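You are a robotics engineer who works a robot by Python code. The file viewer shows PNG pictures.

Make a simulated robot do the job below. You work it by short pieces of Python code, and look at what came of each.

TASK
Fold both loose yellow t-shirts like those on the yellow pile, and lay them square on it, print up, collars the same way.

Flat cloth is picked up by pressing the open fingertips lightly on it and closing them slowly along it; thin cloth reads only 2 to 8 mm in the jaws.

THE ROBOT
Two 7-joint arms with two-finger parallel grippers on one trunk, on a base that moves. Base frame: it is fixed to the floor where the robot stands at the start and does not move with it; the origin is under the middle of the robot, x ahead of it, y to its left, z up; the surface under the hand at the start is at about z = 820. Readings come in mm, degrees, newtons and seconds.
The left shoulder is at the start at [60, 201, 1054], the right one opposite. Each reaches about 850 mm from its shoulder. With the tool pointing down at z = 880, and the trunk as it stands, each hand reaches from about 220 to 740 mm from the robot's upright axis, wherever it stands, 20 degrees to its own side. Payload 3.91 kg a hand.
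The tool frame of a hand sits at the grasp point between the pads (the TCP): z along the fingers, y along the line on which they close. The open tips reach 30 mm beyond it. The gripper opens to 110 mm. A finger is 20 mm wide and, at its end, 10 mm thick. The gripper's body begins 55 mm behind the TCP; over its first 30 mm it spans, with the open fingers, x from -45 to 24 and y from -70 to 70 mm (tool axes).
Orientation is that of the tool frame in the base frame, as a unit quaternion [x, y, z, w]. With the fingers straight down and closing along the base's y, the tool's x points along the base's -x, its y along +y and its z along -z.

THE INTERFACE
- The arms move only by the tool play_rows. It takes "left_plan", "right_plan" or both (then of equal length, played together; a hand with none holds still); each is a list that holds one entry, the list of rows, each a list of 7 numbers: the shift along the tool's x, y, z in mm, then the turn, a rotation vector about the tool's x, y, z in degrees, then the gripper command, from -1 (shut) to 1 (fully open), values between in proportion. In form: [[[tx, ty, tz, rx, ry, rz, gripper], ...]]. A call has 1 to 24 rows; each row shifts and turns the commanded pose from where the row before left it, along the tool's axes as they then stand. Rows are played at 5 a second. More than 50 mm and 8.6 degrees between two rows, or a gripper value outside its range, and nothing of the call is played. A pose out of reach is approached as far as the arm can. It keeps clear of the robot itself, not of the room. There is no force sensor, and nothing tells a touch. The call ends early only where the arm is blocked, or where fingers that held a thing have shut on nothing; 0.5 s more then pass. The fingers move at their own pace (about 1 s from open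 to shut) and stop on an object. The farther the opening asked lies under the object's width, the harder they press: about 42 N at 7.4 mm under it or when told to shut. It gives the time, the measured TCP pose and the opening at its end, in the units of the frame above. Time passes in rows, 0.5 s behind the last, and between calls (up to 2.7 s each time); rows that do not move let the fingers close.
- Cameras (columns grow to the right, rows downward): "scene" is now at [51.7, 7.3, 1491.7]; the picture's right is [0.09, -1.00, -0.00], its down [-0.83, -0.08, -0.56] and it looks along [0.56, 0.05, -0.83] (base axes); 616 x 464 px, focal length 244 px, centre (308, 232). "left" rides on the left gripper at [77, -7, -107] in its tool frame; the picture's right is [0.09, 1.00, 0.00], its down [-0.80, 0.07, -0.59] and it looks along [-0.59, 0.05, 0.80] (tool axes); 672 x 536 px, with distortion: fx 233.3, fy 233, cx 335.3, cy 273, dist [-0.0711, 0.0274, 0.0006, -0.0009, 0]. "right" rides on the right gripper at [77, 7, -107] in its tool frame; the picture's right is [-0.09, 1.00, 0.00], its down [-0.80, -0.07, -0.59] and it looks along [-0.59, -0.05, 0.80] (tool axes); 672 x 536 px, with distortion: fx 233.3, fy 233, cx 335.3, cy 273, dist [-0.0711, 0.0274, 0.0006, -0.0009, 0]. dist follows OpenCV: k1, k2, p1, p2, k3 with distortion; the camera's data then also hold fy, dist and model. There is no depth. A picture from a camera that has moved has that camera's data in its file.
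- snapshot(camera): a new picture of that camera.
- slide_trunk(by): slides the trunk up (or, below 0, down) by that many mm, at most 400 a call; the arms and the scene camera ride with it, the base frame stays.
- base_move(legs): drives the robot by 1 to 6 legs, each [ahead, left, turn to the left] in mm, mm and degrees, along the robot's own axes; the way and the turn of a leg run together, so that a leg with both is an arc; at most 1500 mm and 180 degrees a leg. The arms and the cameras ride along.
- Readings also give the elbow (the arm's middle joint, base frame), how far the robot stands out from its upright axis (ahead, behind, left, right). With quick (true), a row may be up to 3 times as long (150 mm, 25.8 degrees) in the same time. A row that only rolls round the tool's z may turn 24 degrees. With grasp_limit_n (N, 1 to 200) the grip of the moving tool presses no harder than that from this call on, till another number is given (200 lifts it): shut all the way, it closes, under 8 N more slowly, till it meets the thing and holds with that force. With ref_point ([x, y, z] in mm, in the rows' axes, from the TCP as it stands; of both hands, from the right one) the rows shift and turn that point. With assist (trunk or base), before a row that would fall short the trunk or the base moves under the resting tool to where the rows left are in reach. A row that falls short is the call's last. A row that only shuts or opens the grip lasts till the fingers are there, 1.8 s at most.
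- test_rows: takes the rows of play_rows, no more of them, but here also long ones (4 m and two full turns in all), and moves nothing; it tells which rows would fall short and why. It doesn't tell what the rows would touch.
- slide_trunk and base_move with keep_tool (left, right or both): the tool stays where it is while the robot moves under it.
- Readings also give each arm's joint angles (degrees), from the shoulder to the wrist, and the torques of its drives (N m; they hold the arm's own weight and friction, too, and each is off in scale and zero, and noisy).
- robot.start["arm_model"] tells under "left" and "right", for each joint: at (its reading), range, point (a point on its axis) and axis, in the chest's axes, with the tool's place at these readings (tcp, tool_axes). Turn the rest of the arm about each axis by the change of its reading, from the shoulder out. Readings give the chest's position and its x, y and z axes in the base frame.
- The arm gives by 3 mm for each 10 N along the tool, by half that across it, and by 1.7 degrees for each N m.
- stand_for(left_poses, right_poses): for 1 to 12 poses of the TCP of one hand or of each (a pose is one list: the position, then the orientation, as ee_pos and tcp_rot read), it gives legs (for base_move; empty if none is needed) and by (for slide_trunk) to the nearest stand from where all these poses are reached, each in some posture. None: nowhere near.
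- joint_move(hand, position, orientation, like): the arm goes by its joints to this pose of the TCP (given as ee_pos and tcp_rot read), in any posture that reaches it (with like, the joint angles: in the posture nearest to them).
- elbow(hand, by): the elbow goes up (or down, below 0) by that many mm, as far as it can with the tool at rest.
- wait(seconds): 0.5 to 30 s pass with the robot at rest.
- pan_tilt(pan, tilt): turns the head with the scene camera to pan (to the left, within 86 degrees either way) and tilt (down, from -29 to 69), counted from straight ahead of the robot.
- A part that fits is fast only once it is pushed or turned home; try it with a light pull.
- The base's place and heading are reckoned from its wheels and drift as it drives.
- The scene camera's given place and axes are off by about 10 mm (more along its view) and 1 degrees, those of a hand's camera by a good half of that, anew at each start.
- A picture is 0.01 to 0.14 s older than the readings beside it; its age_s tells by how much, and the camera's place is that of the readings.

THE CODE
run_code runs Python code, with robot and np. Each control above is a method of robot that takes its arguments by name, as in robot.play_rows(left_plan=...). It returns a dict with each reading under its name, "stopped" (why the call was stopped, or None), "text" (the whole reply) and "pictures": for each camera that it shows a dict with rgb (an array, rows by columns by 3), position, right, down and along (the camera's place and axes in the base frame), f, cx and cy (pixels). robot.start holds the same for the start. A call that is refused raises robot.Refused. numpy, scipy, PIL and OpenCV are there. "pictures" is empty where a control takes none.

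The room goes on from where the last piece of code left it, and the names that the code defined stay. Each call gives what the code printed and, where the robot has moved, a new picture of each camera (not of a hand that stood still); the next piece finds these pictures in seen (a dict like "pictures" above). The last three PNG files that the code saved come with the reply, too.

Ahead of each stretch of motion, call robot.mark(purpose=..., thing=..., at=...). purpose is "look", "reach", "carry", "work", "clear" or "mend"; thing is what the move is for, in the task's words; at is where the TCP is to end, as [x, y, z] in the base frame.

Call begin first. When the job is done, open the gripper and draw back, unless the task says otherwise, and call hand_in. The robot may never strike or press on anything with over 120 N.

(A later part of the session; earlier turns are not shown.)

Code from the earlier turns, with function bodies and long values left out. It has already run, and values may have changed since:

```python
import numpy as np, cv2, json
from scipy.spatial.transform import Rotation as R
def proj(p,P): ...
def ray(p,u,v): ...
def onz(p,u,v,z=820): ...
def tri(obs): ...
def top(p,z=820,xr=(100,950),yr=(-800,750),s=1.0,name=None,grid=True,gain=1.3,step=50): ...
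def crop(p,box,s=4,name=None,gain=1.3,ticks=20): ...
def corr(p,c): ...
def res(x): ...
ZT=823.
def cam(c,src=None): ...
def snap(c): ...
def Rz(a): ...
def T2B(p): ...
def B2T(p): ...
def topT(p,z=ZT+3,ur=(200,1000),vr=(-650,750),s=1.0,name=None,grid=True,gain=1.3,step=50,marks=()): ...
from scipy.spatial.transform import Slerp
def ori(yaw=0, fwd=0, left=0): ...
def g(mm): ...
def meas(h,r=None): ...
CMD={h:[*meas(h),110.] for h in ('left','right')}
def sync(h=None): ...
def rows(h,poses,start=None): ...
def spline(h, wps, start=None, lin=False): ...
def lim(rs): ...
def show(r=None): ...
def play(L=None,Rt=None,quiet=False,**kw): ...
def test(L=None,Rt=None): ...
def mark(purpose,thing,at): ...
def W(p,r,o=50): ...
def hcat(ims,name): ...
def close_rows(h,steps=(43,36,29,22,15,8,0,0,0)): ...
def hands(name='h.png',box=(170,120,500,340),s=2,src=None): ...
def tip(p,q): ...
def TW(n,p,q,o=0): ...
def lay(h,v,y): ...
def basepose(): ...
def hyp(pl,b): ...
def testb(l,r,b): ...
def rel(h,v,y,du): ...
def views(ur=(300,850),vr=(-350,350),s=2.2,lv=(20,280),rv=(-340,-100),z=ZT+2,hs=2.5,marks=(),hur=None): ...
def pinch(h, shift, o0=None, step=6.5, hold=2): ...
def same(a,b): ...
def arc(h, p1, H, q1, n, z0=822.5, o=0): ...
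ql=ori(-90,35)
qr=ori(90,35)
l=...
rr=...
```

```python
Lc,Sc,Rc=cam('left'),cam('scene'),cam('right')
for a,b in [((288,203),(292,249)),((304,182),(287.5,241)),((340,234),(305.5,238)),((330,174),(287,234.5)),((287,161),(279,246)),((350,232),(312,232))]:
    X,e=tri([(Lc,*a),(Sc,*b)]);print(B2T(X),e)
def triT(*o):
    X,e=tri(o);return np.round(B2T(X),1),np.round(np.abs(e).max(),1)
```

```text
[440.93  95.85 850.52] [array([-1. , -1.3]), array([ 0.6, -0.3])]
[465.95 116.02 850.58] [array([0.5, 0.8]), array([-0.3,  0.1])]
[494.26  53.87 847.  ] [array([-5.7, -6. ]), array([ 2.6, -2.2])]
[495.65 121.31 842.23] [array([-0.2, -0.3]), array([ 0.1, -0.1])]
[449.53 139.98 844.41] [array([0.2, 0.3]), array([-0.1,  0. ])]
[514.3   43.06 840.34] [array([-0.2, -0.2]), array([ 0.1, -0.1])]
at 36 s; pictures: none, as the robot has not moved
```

```python
qs=ori(-146)
ls=spline('left',[TW(4,[530,135,880],ori(-133),40),TW(2,[514,126,837],qs,40),TW(4,[428,68,837],qs,40),TW(2,[425,50,885],ori(-150),38)])
print(lim(rows('left',ls)))
base=[ls[3],ls[5],ls[9],ls[11]];hold=[tuple(CMD['right'])]*4
for fw in (0,8):
  for lean in (-15,-25,-35):
    l3=[W(tip([540,-150,920],ori(-170)),ori(-170)),W([555,-215,855],ori(-178)),W(tip([555,-8,1005],ori(-178,0,lean/2)),ori(-178,0,lean/2)),W(tip([555,184,850],ori(-178,0,lean)),ori(-178,0,lean)),W(tip([555,235,860],ori(-178,0,lean)),ori(-178,0,lean))]
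    r3=[W([400,-230,930],ori(10,fw)),W(tip([408,-215,825],ori(0,fw)),ori(0,fw)),W(tip([410,-8,1005],ori(0,fw,lean/2)),ori(0,fw,lean/2)),W(tip([412,184,850],ori(0,fw,lean)),ori(0,fw,lean)),W(tip([412,235,860],ori(0,fw,lean)),ori(0,fw,lean))]
    print(fw,lean,test(base+l3,hold+r3)[:500])
```

```text
[34.1  8.3]
0 -15 every row is in reach
0 -25 right hand would fall short: row 9 (row 9: the arm would meet the other arm; short by 5.0 mm and 0.0 degrees; another posture of the arm reaches the last pose; with assist the robot looks for a place from which the rows are in reach)
0 -35 right hand would fall short: row 9 (row 9: the arm would meet the other arm; short by 39.0 mm and 0.0 degrees; no clear posture reaches the last pose from here; it does with the base 71.0 mm ahead and 71.0 to the left; it does with the tool turned by [29.0, -6.0, 0.0] degrees about the base axes; with assist the robot looks for a place from which the rows are in reach)
8 -15 every row is in reach
8 -25 every row is in reach
8 -35 every row is in reach
at 36 s; pictures: scene
```

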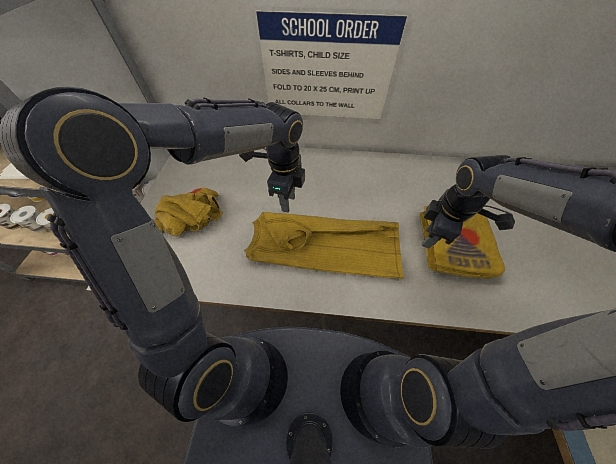

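```python
mark('work','flat yellow t-shirt: smooth the sleeve cuff',ls[9][0])
ls2=ls+spline('left',[TW(3,[470,-30,930],ori(-160),36)],start=ls[-1])
rr=spline('right',[TW(15,[405,-225,900],ori(0,6),34)])
print(lim(rows('left',ls2)),lim(rows('right',rr)),test(ls2,rr))
r=play(ls2,rr)
topT(snap('scene'),z=ZT+10,name='a.png',ur=(300,700),vr=(-350,350),s=2.2)
```

```text
[34.1  8.3] [5.5 4.7] every row is in reach
left pos [468.8 -29.9 960.1] err [-1.2  0.1  0.1] rot err 0.2 open 36.9 J [-23.8, 45.0, 15.5, 90.3, -31.0, 62.1, -105.5] T [-5.22, -15.26, 3.86, -3.64, -0.15, -0.02, 0.01] elb [ 306.  195. 1311.]
right pos [ 400.7 -225.1  930.5] err [-1.2 -0.1  0.7] rot err 0.3 open 33.6 J [-13.0, 15.9, -14.1, 124.8, -27.4, 36.6, 20.2] T [-3.47, -5.75, 2.32, -6.16, -0.07, -0.09, -0.19] elb [ 179. -291. 1366.]
t 39.9 stopped None chest [  29.7    2.1 1053.6] [28.2, -5.2, -10.8]
wall s 24.4
at 40 s; pictures: scene, right, left, a.png
```

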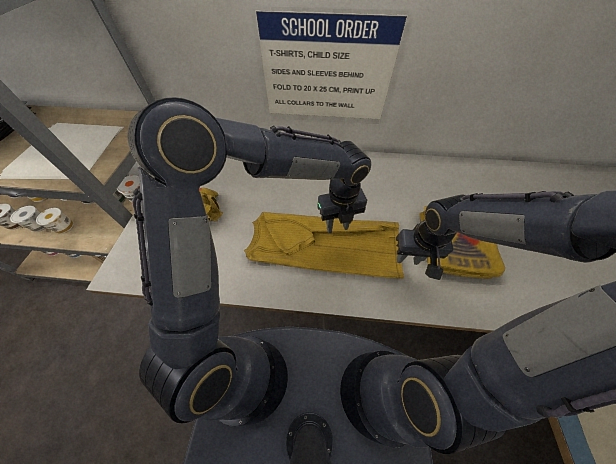

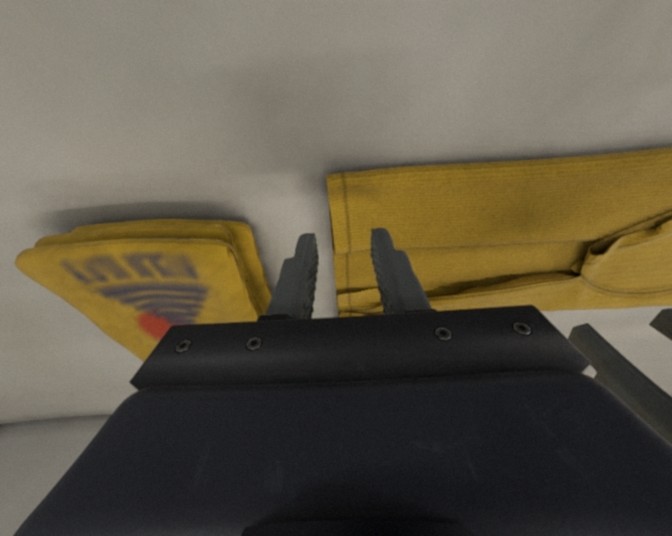

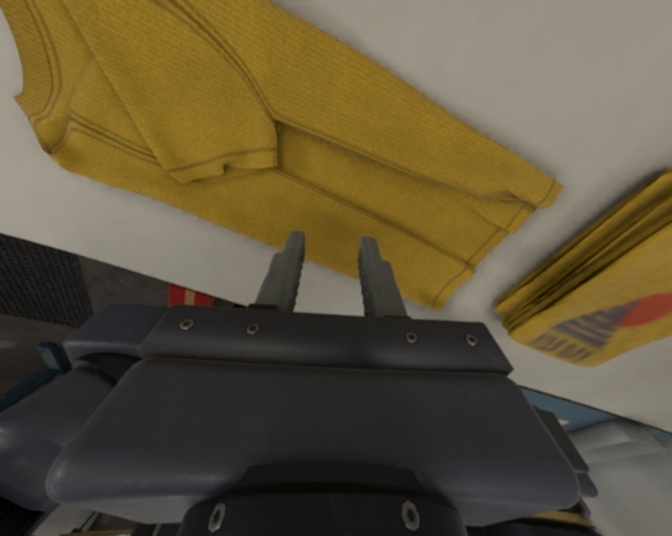

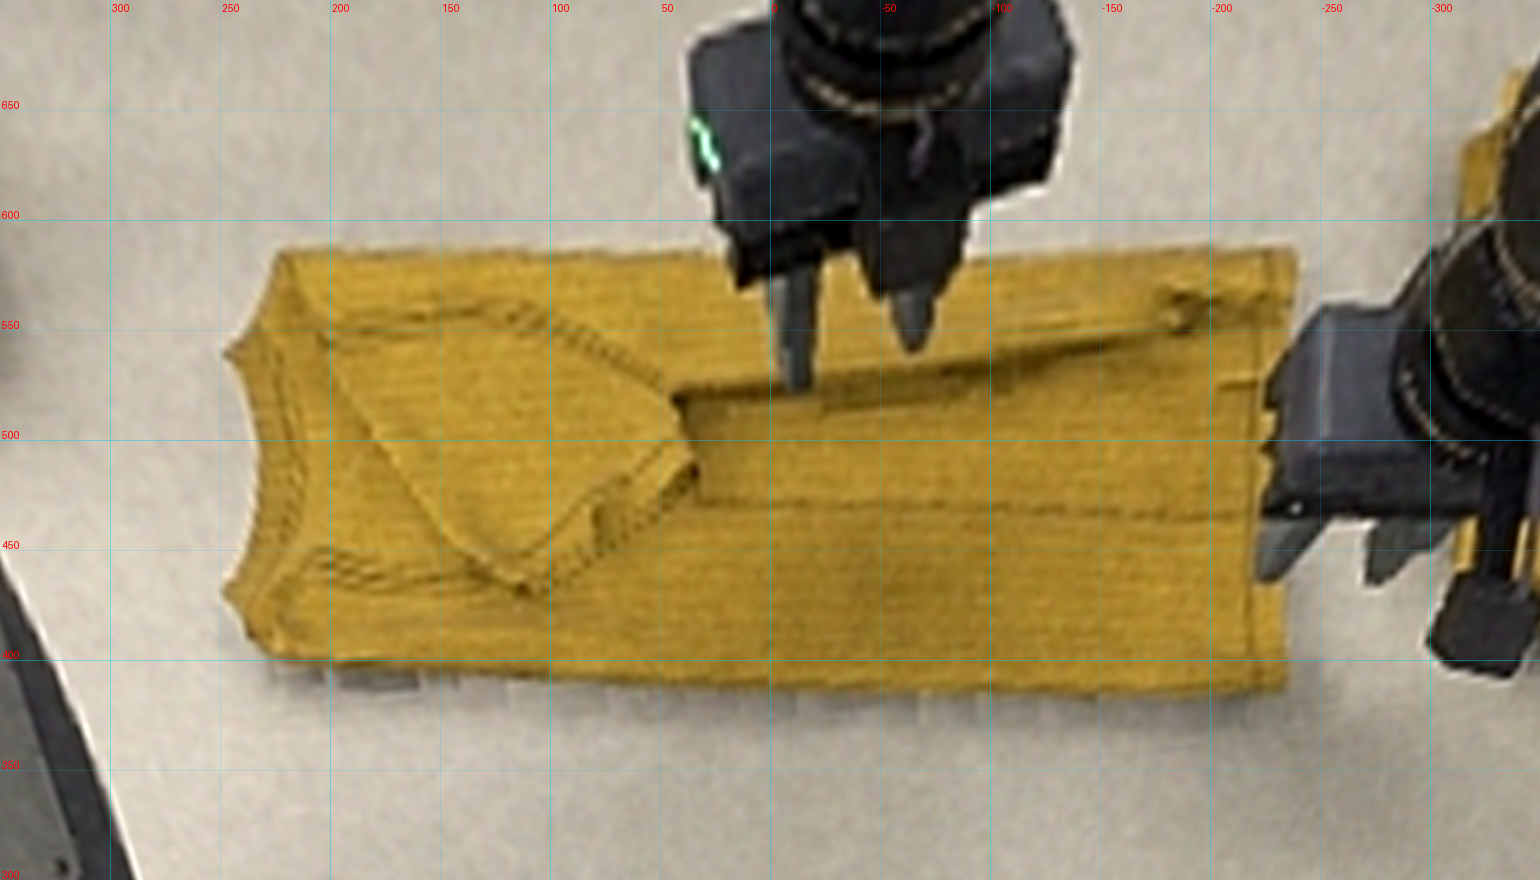

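```python
mark('reach','flat yellow t-shirt: hem',[551,-209,853])
ql=ori(-179);qr=ori(0,4)
l=spline('left',[TW(6,[548,-200,885],ql,36),TW(2,[551,-209,835],ql,36),TW(2,[551,-209,820.5],ql,36),TW(1,[551,-209,820.5],ql,36)])
rr=spline('right',[TW(6,[409,-211,870],qr,36),TW(2,[411,-208,835],qr,36),TW(2,[411,-208,820.5],qr,36),TW(1,[411,-208,820.5],qr,36)])
print(lim(rows('left',l)),lim(rows('right',rr)),test(l,rr))
r=play(l,rr)
hands('h0.png',box=(230,150,450,320),s=3)
```

```text
[48.3  3.2] [18.   0.3] every row is in reach
left pos [ 550.5 -210.2  855. ] err [-0.5 -1.2  4.5] rot err 0.4 open 33.9 J [-35.0, 86.4, 17.9, 35.6, -34.8, 74.9, -126.8] T [-4.86, -15.37, 0.94, -1.84, -0.35, 0.28, 0.08] elb [ 364.   30. 1140.]
right pos [ 407.7 -208.2  854.3] err [-1.2 -0.2  3.9] rot err 0.2 open 35.7 J [-12.9, 31.6, -16.7, 124.5, -30.3, 22.9, 25.9] T [-3.64, -5.36, 1.07, -2.16, 0.04, -0.12, -0.14] elb [ 261. -260. 1338.]
t 42.7 stopped None chest [  29.     1.9 1053.8] [28.2, -5.3, -10.8]
wall s 28.6
at 43 s; pictures: scene, right, left, h0.png
```

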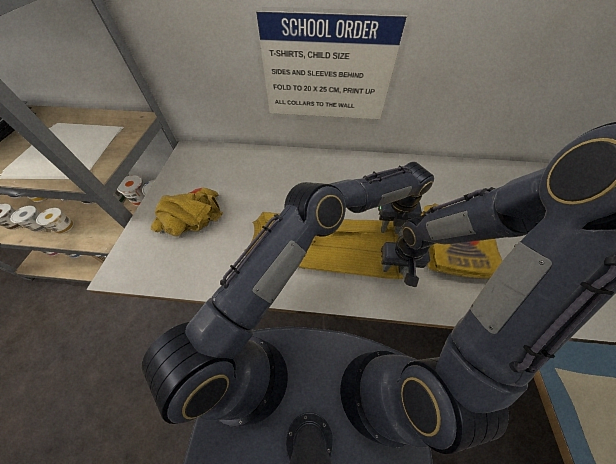

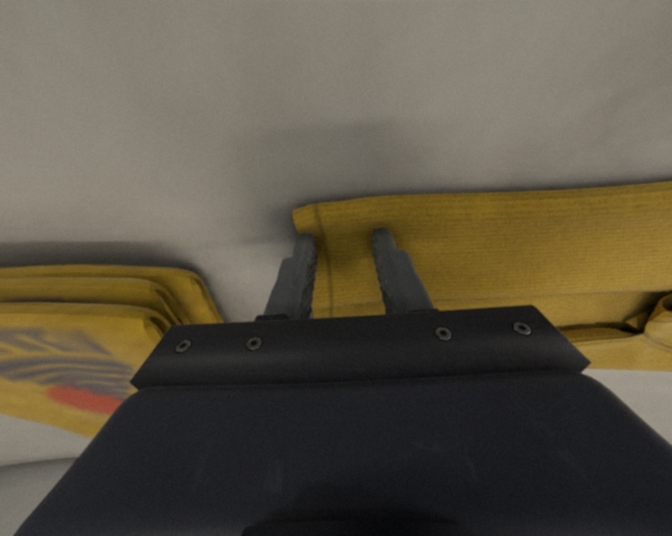

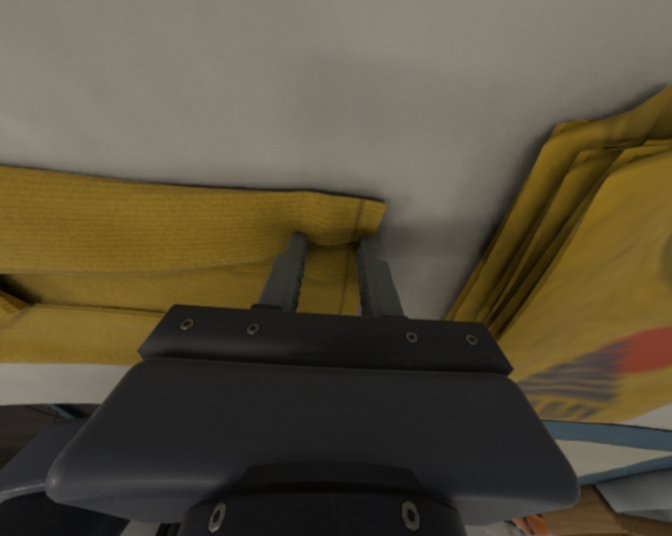

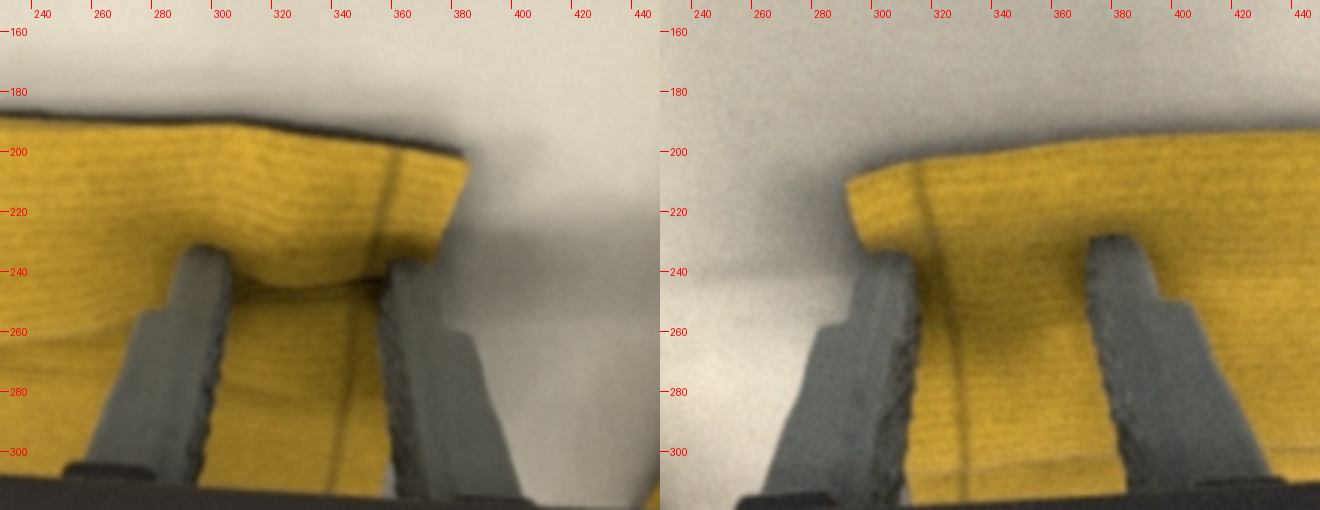

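```python
l,rr=same(pinch('left',[0,12,0],step=6.5),pinch('right',[0,12,0],step=6.5))
r=play(l,rr)
hands('h0.png',box=(230,150,450,320),s=3)
```

```text
left pos [ 550.5 -198.4  854.9] err [-0.5 -1.4  4.4] rot err 0.3 open 8.1 J [-33.7, 84.3, 17.7, 39.7, -34.9, 73.3, -126.6] T [-4.42, -15.68, 1.13, -1.82, -0.22, 0.4, 0.04] elb [ 368.   41. 1149.]
right pos [ 408.7 -196.7  854.5] err [-0.2 -0.7  4.1] rot err 0.2 open 5.7 J [-15.0, 32.4, -16.8, 124.3, -29.9, 23.2, 27.7] T [-3.76, -5.18, 1.57, -1.27, 0.07, -0.23, -0.02] elb [ 263. -252. 1338.]
t 44.3 stopped None chest [  29.2    1.7 1053.7] [28.3, -5.3, -10.8]
wall s 41.5
at 44 s; pictures: scene, right, left, h0.png
```

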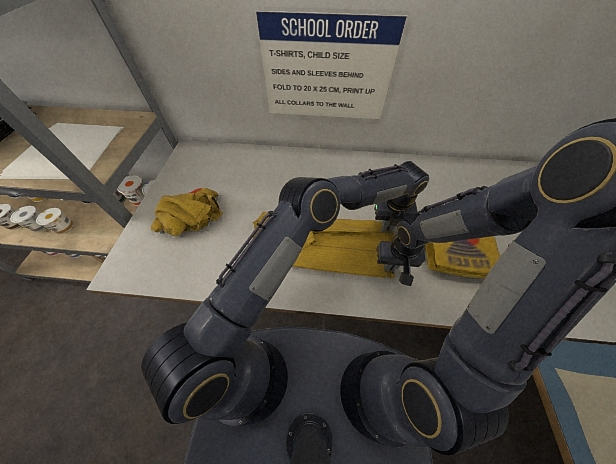

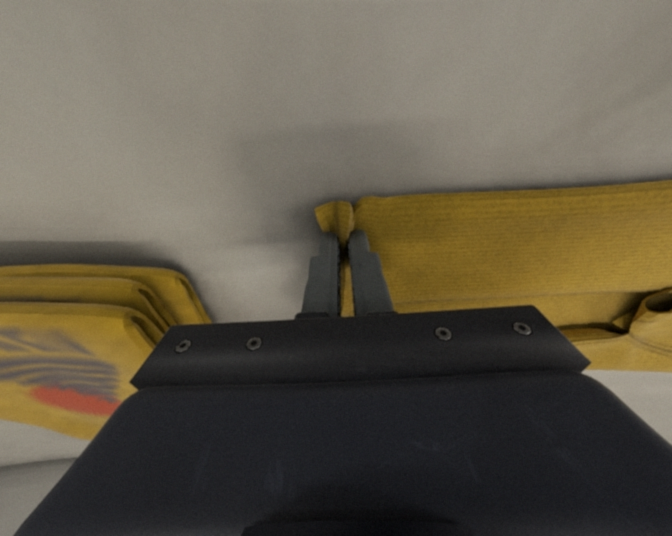

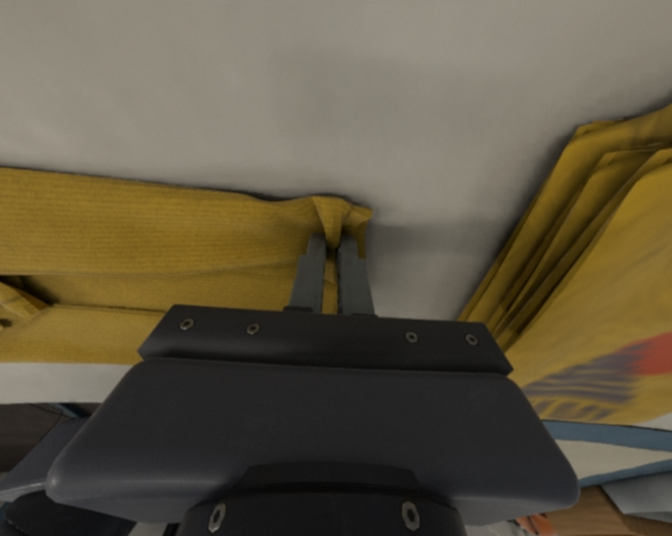

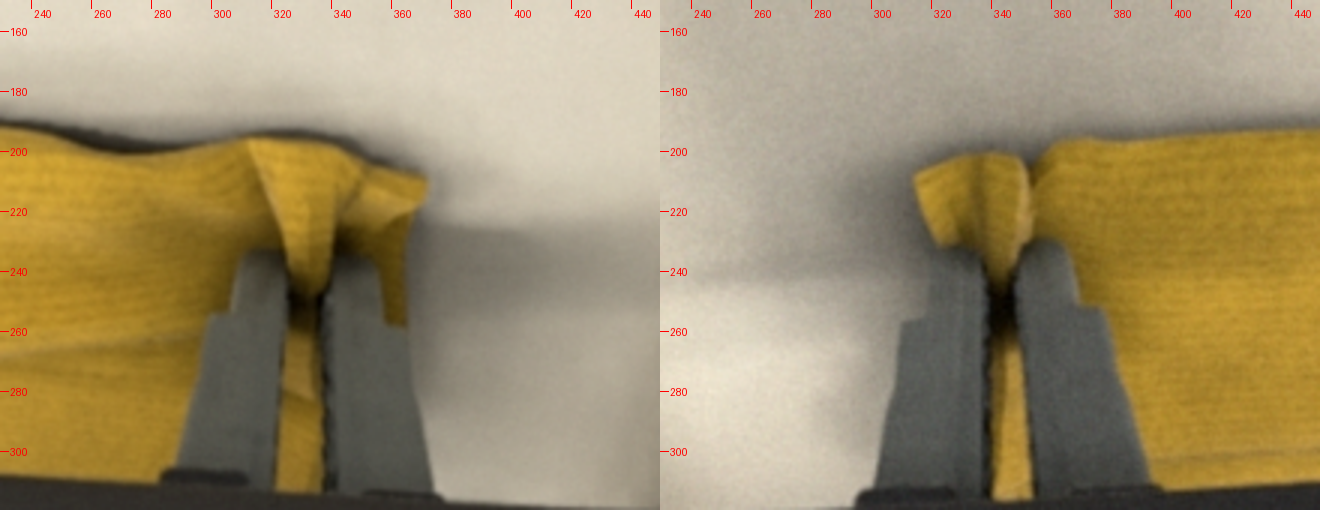

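```python
AL=arc('left',[555,180,853],158,ori(-179,0,-30),18,z0=825);AR=arc('right',[415,180,853],158,ori(0,8,-30),18,z0=825)
print(lim(rows('left',AL)),lim(rows('right',AR)),test(AL,AR))
mark('work','flat yellow t-shirt: fold hem to collar',AL[-1][0])
r=play(AL[:6],AR[:6])
hands('h0.png',box=(200,100,480,330),s=2)
```

```text
[38.   1.7] [37.9  1.7] every row is in reach
left pos [ 551.2 -106.7  992.6] err [-0.7  0.2 -0.3] rot err 0.2 open 3.3 J [-22.2, 58.2, 23.5, 62.5, -29.7, 70.9, -130.7] T [-6.86, -18.57, 4.76, -3.88, 0.1, -0.13, -0.02] elb [ 354.  164. 1259.]
right pos [ 408.7 -106.3  992.8] err [-0.4 -0.2  0.1] rot err 0.2 open 5.7 J [-40.4, 22.4, -13.3, 114.2, -29.1, 56.9, 45.6] T [-3.55, -5.49, 1.3, -7.66, -0.54, -0.03, -0.16] elb [ 186. -227. 1376.]
t 46.7 stopped None chest [  30.1    2.1 1053.6] [28.2, -5.3, -10.8]
wall s 58.5
at 47 s; pictures: scene, right, left, h0.png
```

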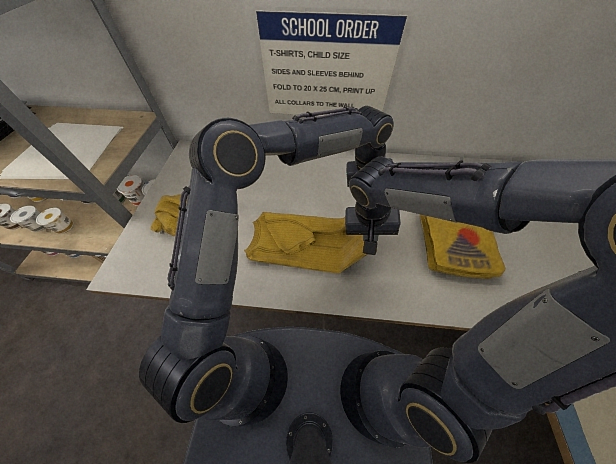

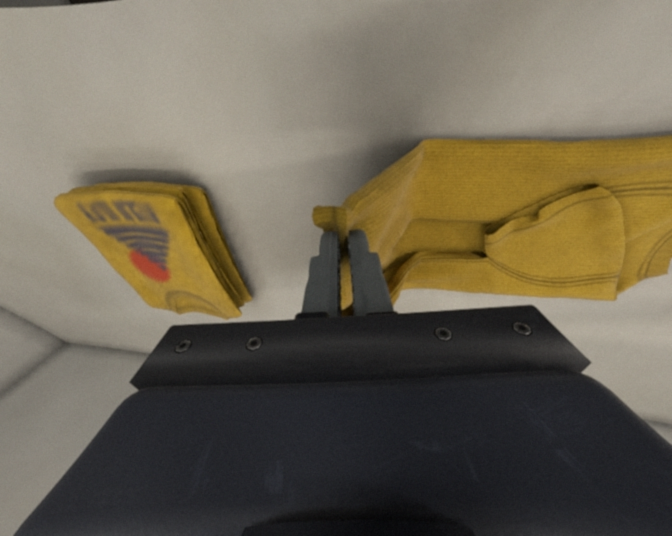

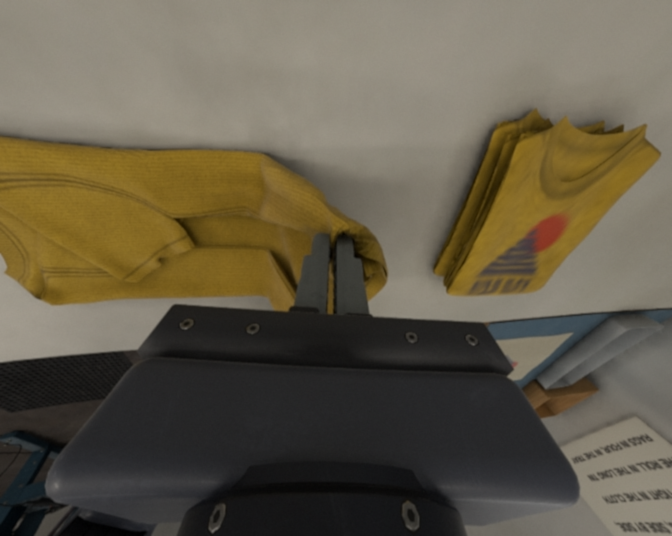

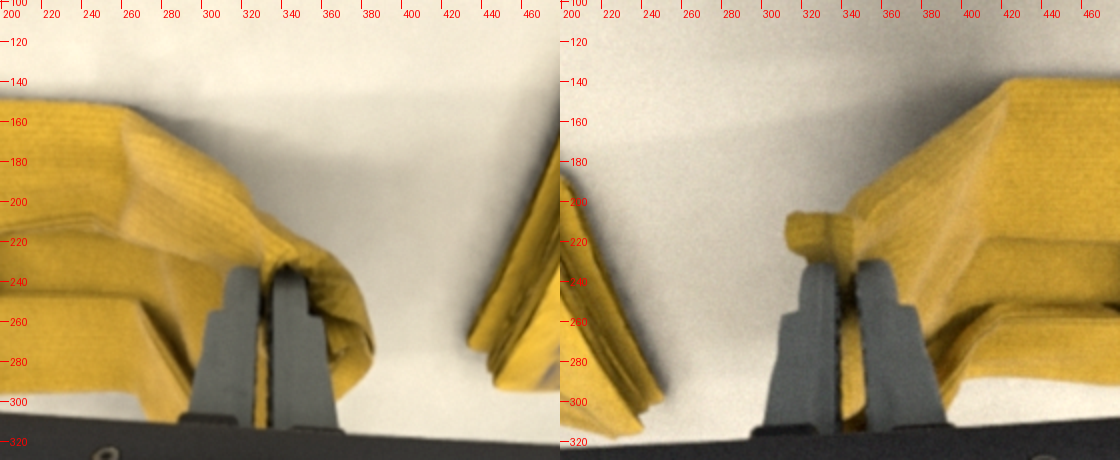

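```python
crop(seen['left'],(230,130,430,330),6,'a.png',gain=1.7)
crop(seen['scene'],(290,190,410,290),10,'b.png',gain=1.6,ticks=10)
crop(seen['right'],(280,120,480,330),6,'c.png',gain=1.6)
```

```text
at 47 s; pictures: a.png, b.png, c.png
```

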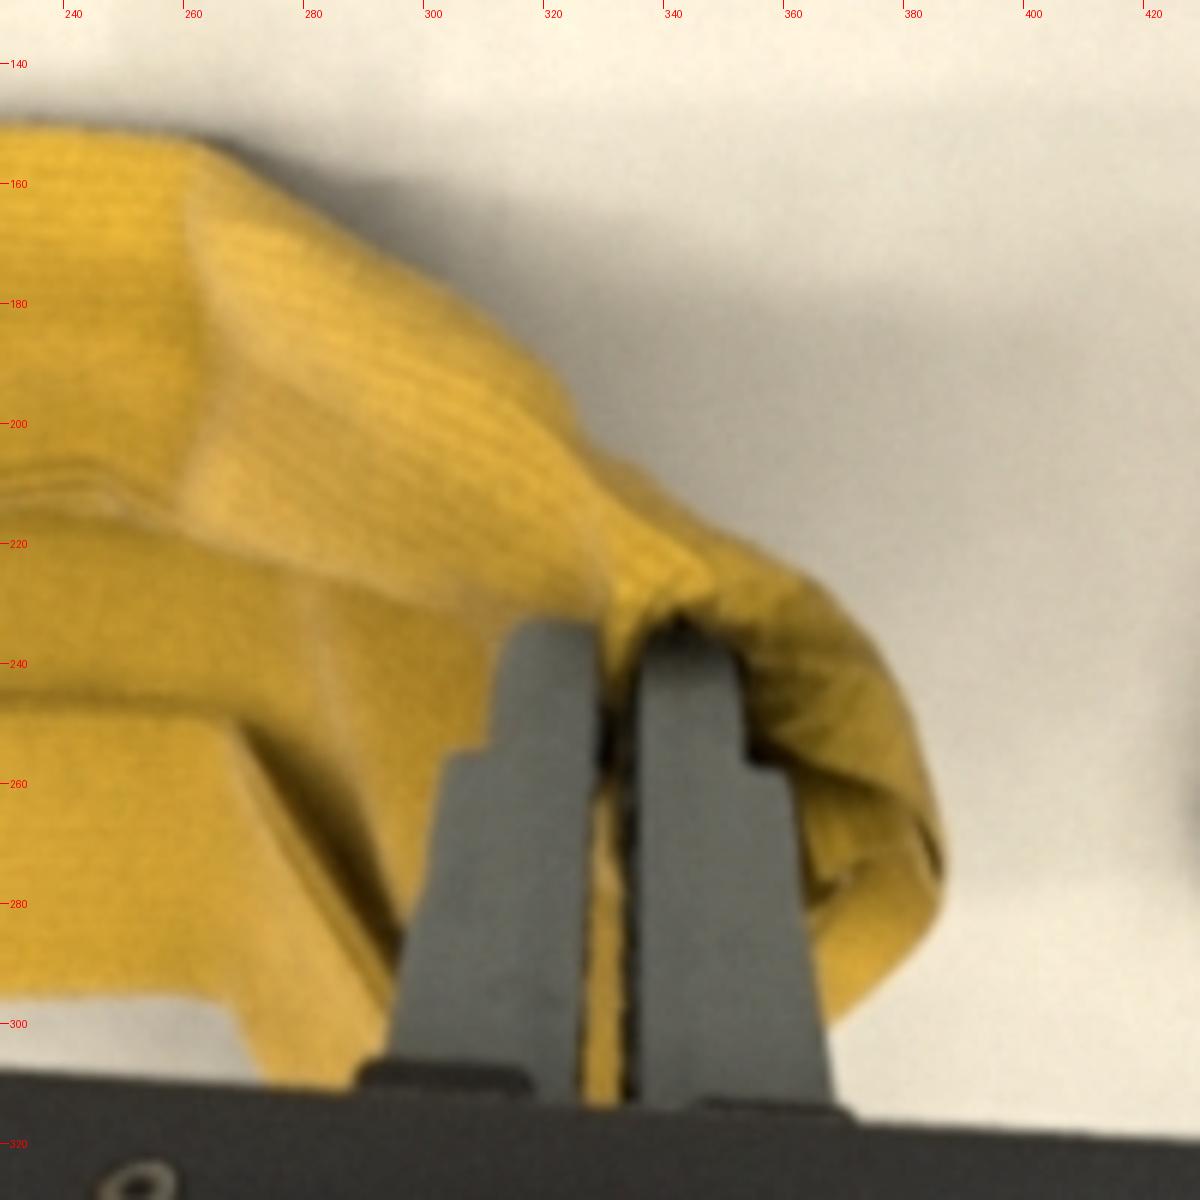

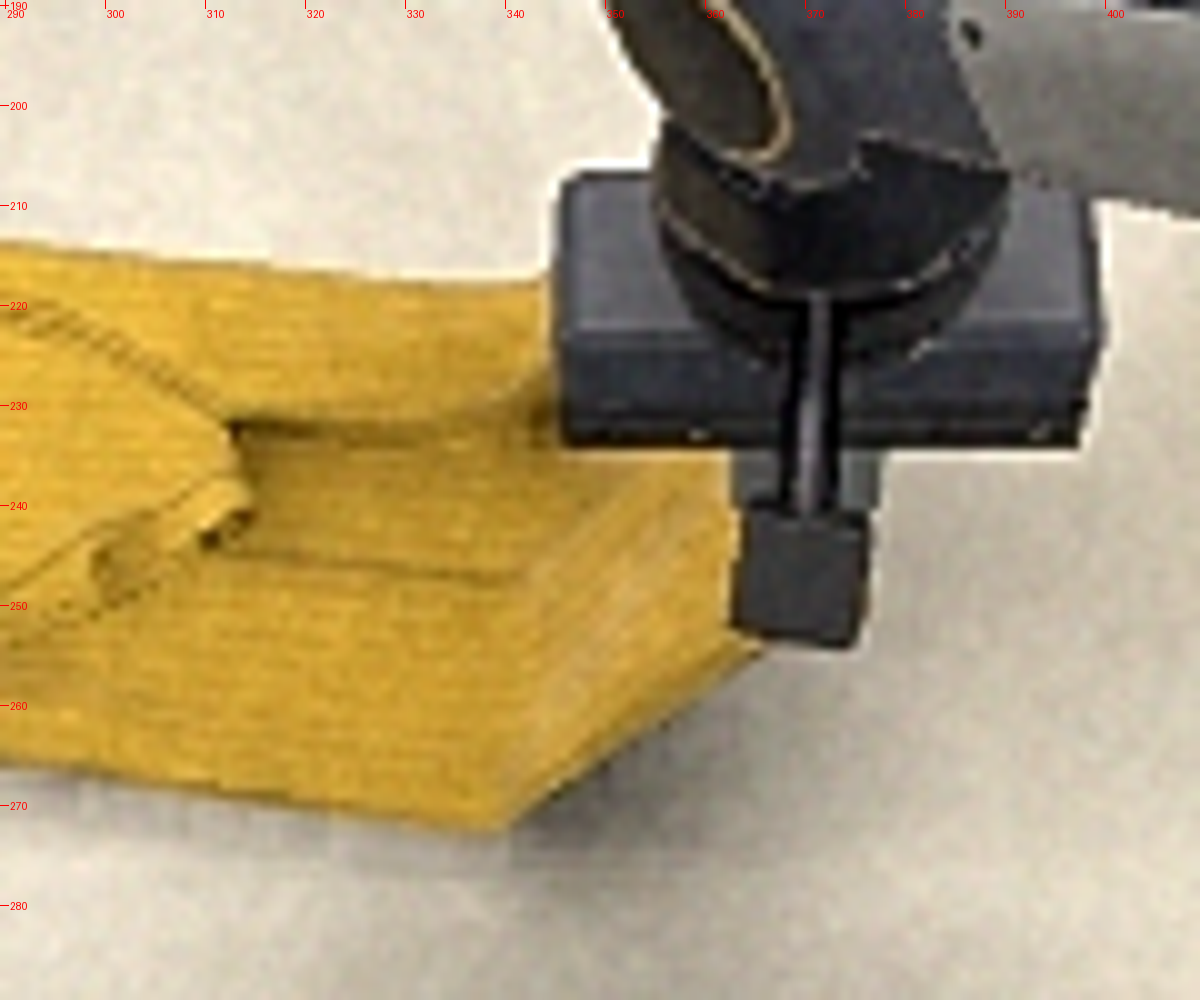

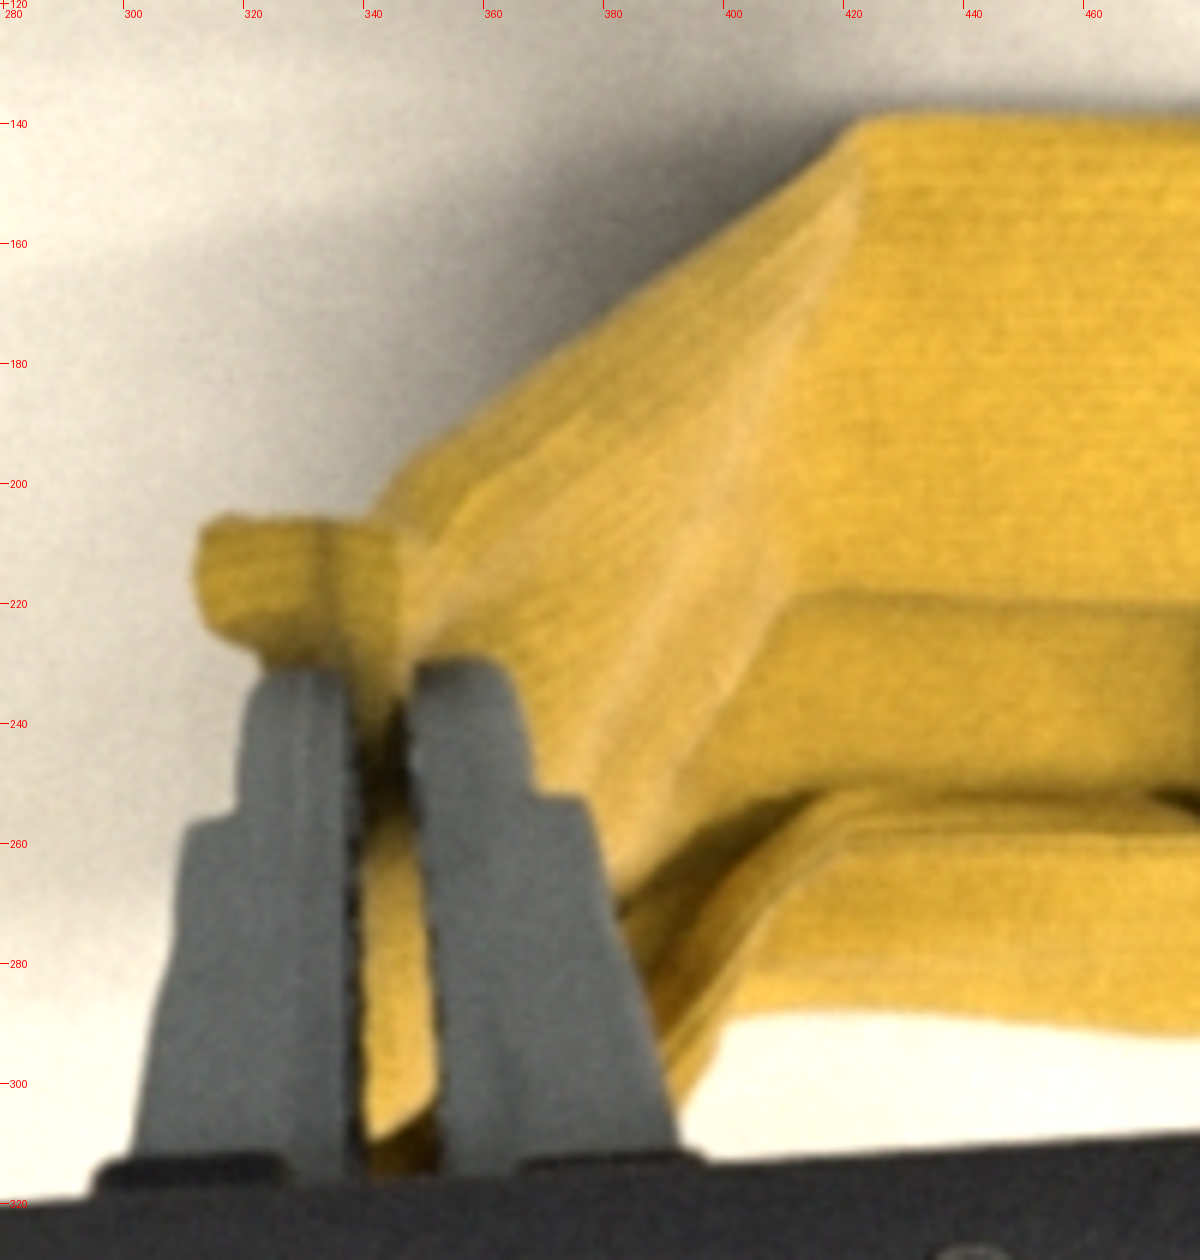

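```python
AL2=[(p+np.array([min(12,3*(i+1)),0,0]),q,o) for i,(p,q,o) in enumerate(AL[6:])]
print(test(AL2,AR[6:]))
r=play(AL2,AR[6:])
hands('h0.png',box=(140,100,540,330),s=2)
topT(snap('scene'),z=ZT+15,name='a.png',ur=(300,700),vr=(-150,350),s=2.5)
```

```text
every row is in reach
left pos [566.2 195.1 879.4] err [-0.8  0.1  0.4] rot err 0.2 open 3.3 J [36.8, 54.7, 44.8, 83.6, -30.9, 56.6, -167.4] T [-6.85, -17.98, 7.77, -1.46, 0.54, -0.06, 0.03] elb [ 308.  427. 1181.]
right pos [411.1 195.2 880.1] err [0.1 0.3 1.4] rot err 0.4 open 5.1 J [-61.3, 80.3, -7.7, 56.0, -24.3, 84.6, 67.5] T [-4.84, -15.8, -0.41, -7.13, -0.73, 0.34, -0.17] elb [ 248.   56. 1208.]
t 50.5 stopped None chest [  30.1    4.4 1053.8] [28.2, -5.3, -10.8]
wall s 96.8
at 51 s; pictures: scene, right, left, h0.png, a.png
```

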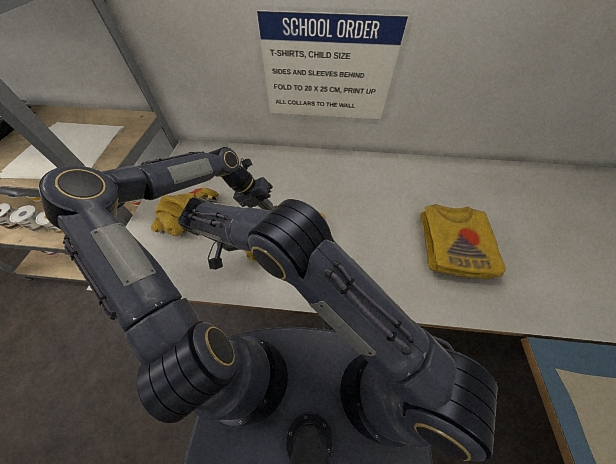

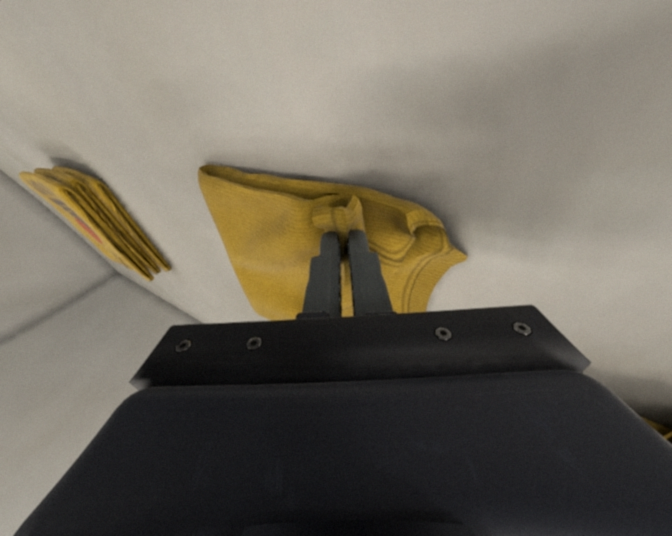

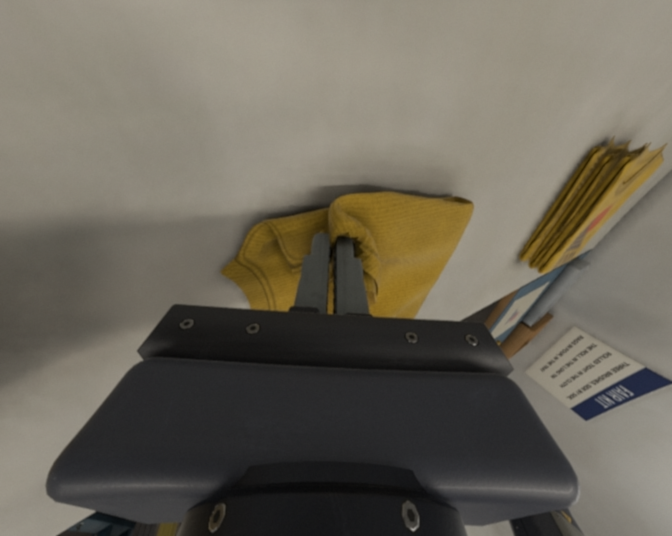

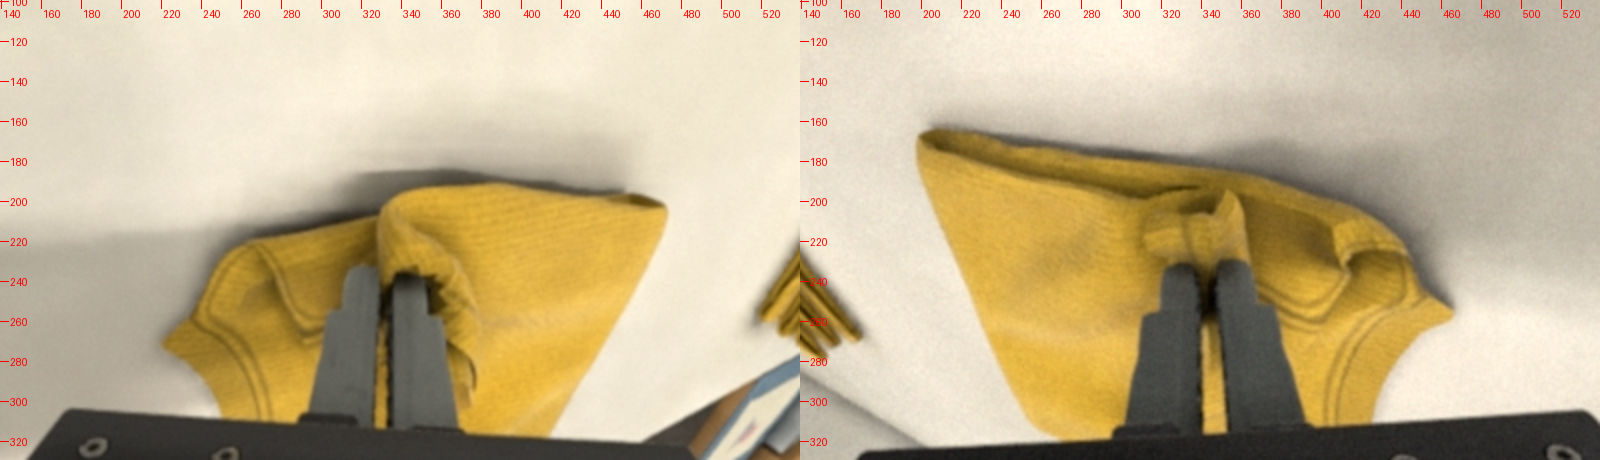

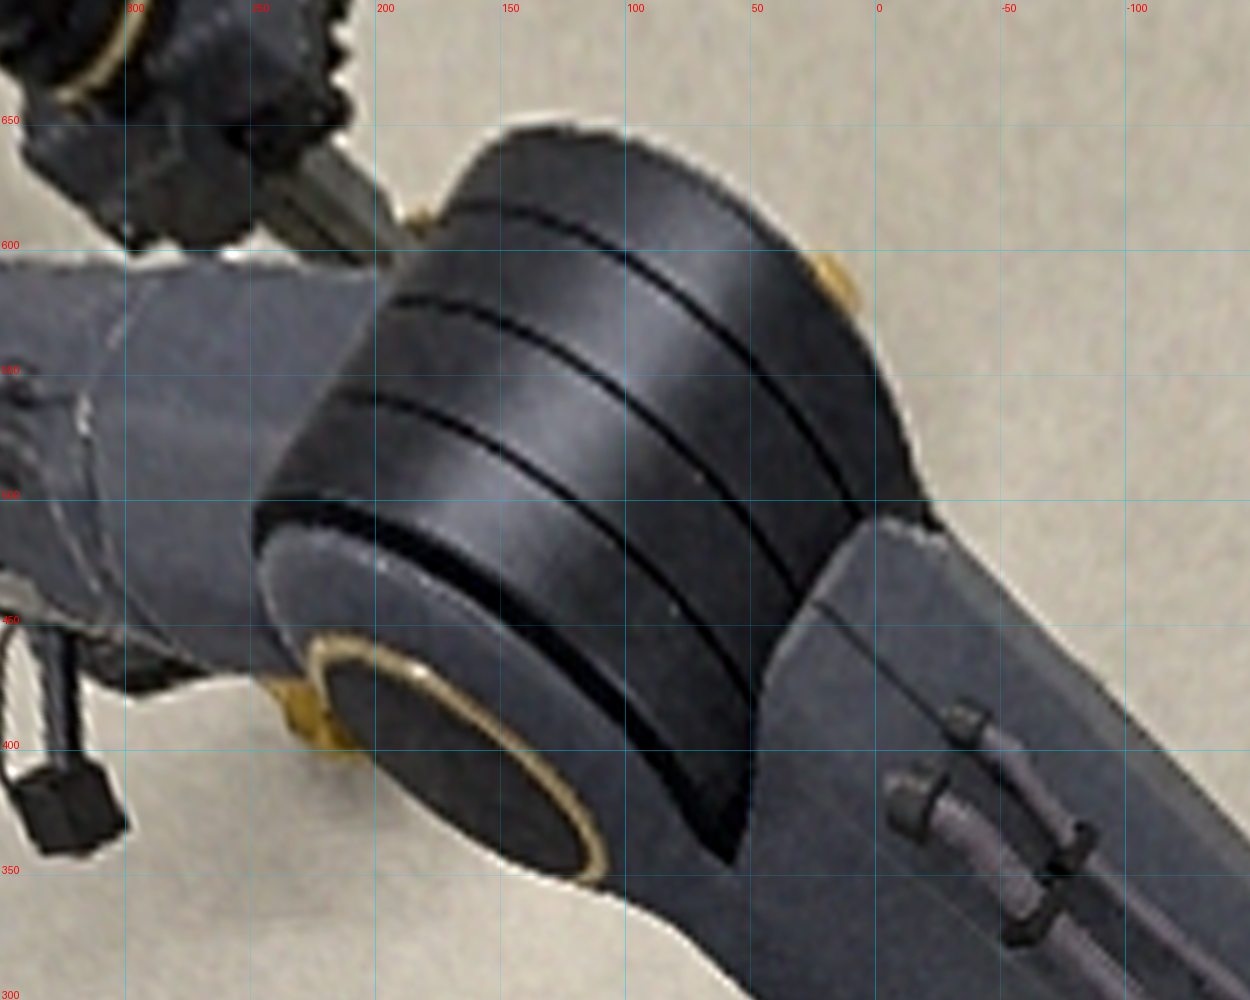

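```python
hcat([topT(cam('left'),z=ZT+12,ur=(340,640),vr=(-60,290),s=2.3,gain=1.5),topT(cam('right'),z=ZT+12,ur=(340,640),vr=(-60,290),s=2.3,gain=1.5)],'a.png')
```

```text
at 51 s; pictures: a.png
```

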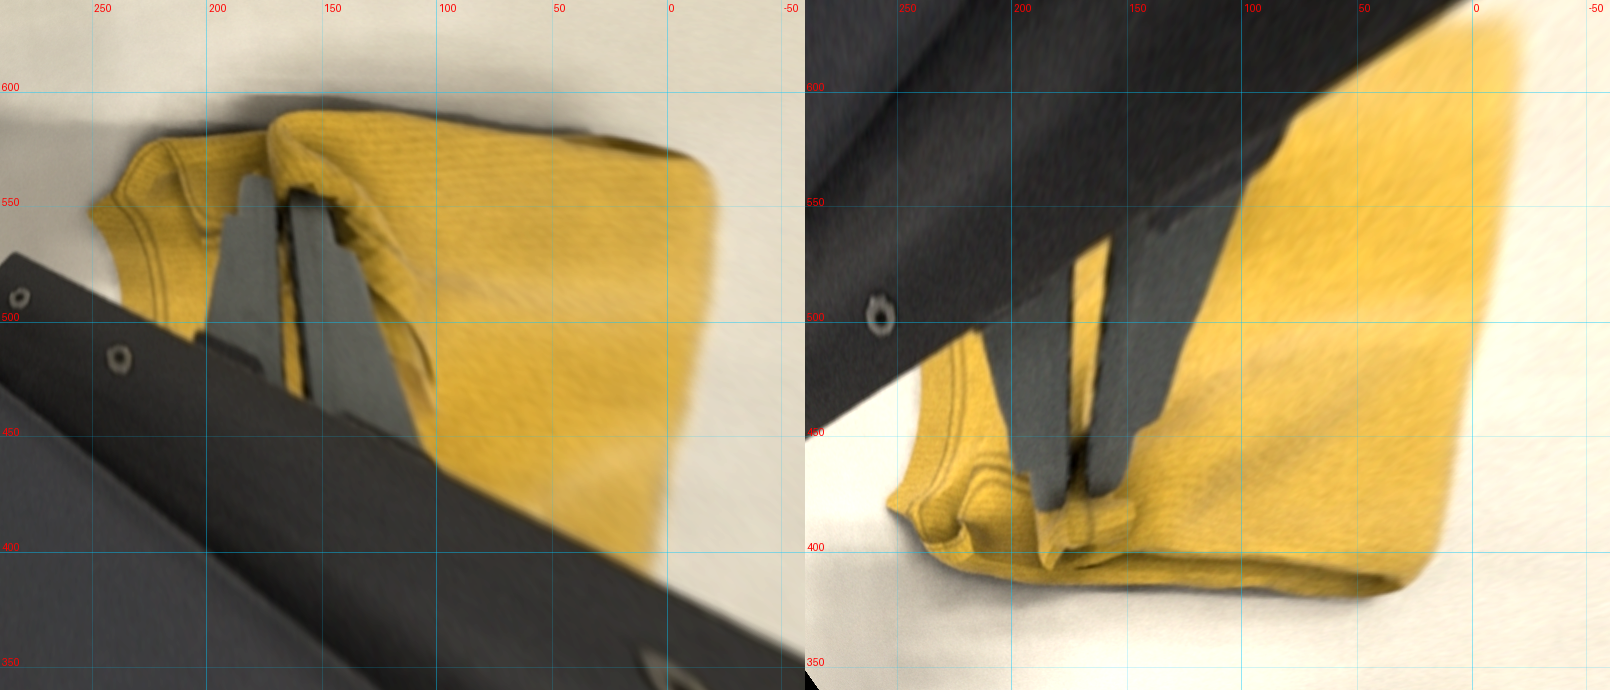

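```python
def brush(h,u,v0,yaw,fw,dv):
    o=lambda le: ori(yaw,fw,le)
    a=spline(h,[TW(2,[u,v0+dv,850],o(-22),0),TW(1,[u,v0+dv,850],o(-17),34),TW(2,[u,v0+dv,849],o(-10),34)],lin=True)
    a+=spline(h,[TW(4,[u,255,847],o(-6),34),TW(2,[u,262,895],o(-3),34)],start=a[-1],lin=True)
    return a
l=brush('left',563,180,-179,0,14);rr=brush('right',413,180,0,8,-3)
l+=spline('left',[TW(6,[560,60,960],ori(-179),55)],start=l[-1]);rr+=spline('right',[TW(6,[405,50,960],ori(0,6),55)],start=rr[-1])
print(lim(rows('left',l)),lim(rows('right',rr)),test(l,rr))
mark('work','flat yellow t-shirt: smooth the hem',l[8][0])
r=play(l[:11],rr[:11],quiet=True)
mark('reach','folded yellow t-shirt: closed end',[555,25,856])
r=play(l[11:],rr[11:])
def v3(z=ZT+15,ur=(330,650),vr=(-60,290),s=2.3):
    hcat([topT(snap('left'),z=z,ur=ur,vr=vr,s=s,gain=1.5),topT(snap('right'),z=z,ur=ur,vr=vr,s=s,gain=1.5)],'a.png')
    topT(snap('scene'),z=z,name='b.png',ur=ur,vr=vr,s=s)
v3()
```

```text
[35.6  5. ] [37.2  5. ] every row is in reach
left pos [559.2  59.9 990.2] err [-0.8 -0.1  0.2] rot err 0.2 open 55.2 J [-2.5, 48.2, 32.9, 76.5, -43.0, 76.3, -134.7] T [-6.38, -17.2, 6.05, -3.75, 0.06, 0.09, -0.05] elb [ 339.  272. 1270.]
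right pos [401.6  49.3 990.9] err [-0.2 -0.7  1.1] rot err 0.3 open 55.2 J [-46.7, 34.6, -3.7, 102.8, -20.4, 53.9, 56.2] T [-5.27, -8.39, 1.4, -7.99, -0.3, -0.01, -0.08] elb [ 220. -163. 1363.]
t 56.6 stopped None chest [  30.1    3.2 1053.8] [28.2, -5.2, -10.8]
wall s 20.2
at 57 s; pictures: scene, right, left, a.png, b.png
```

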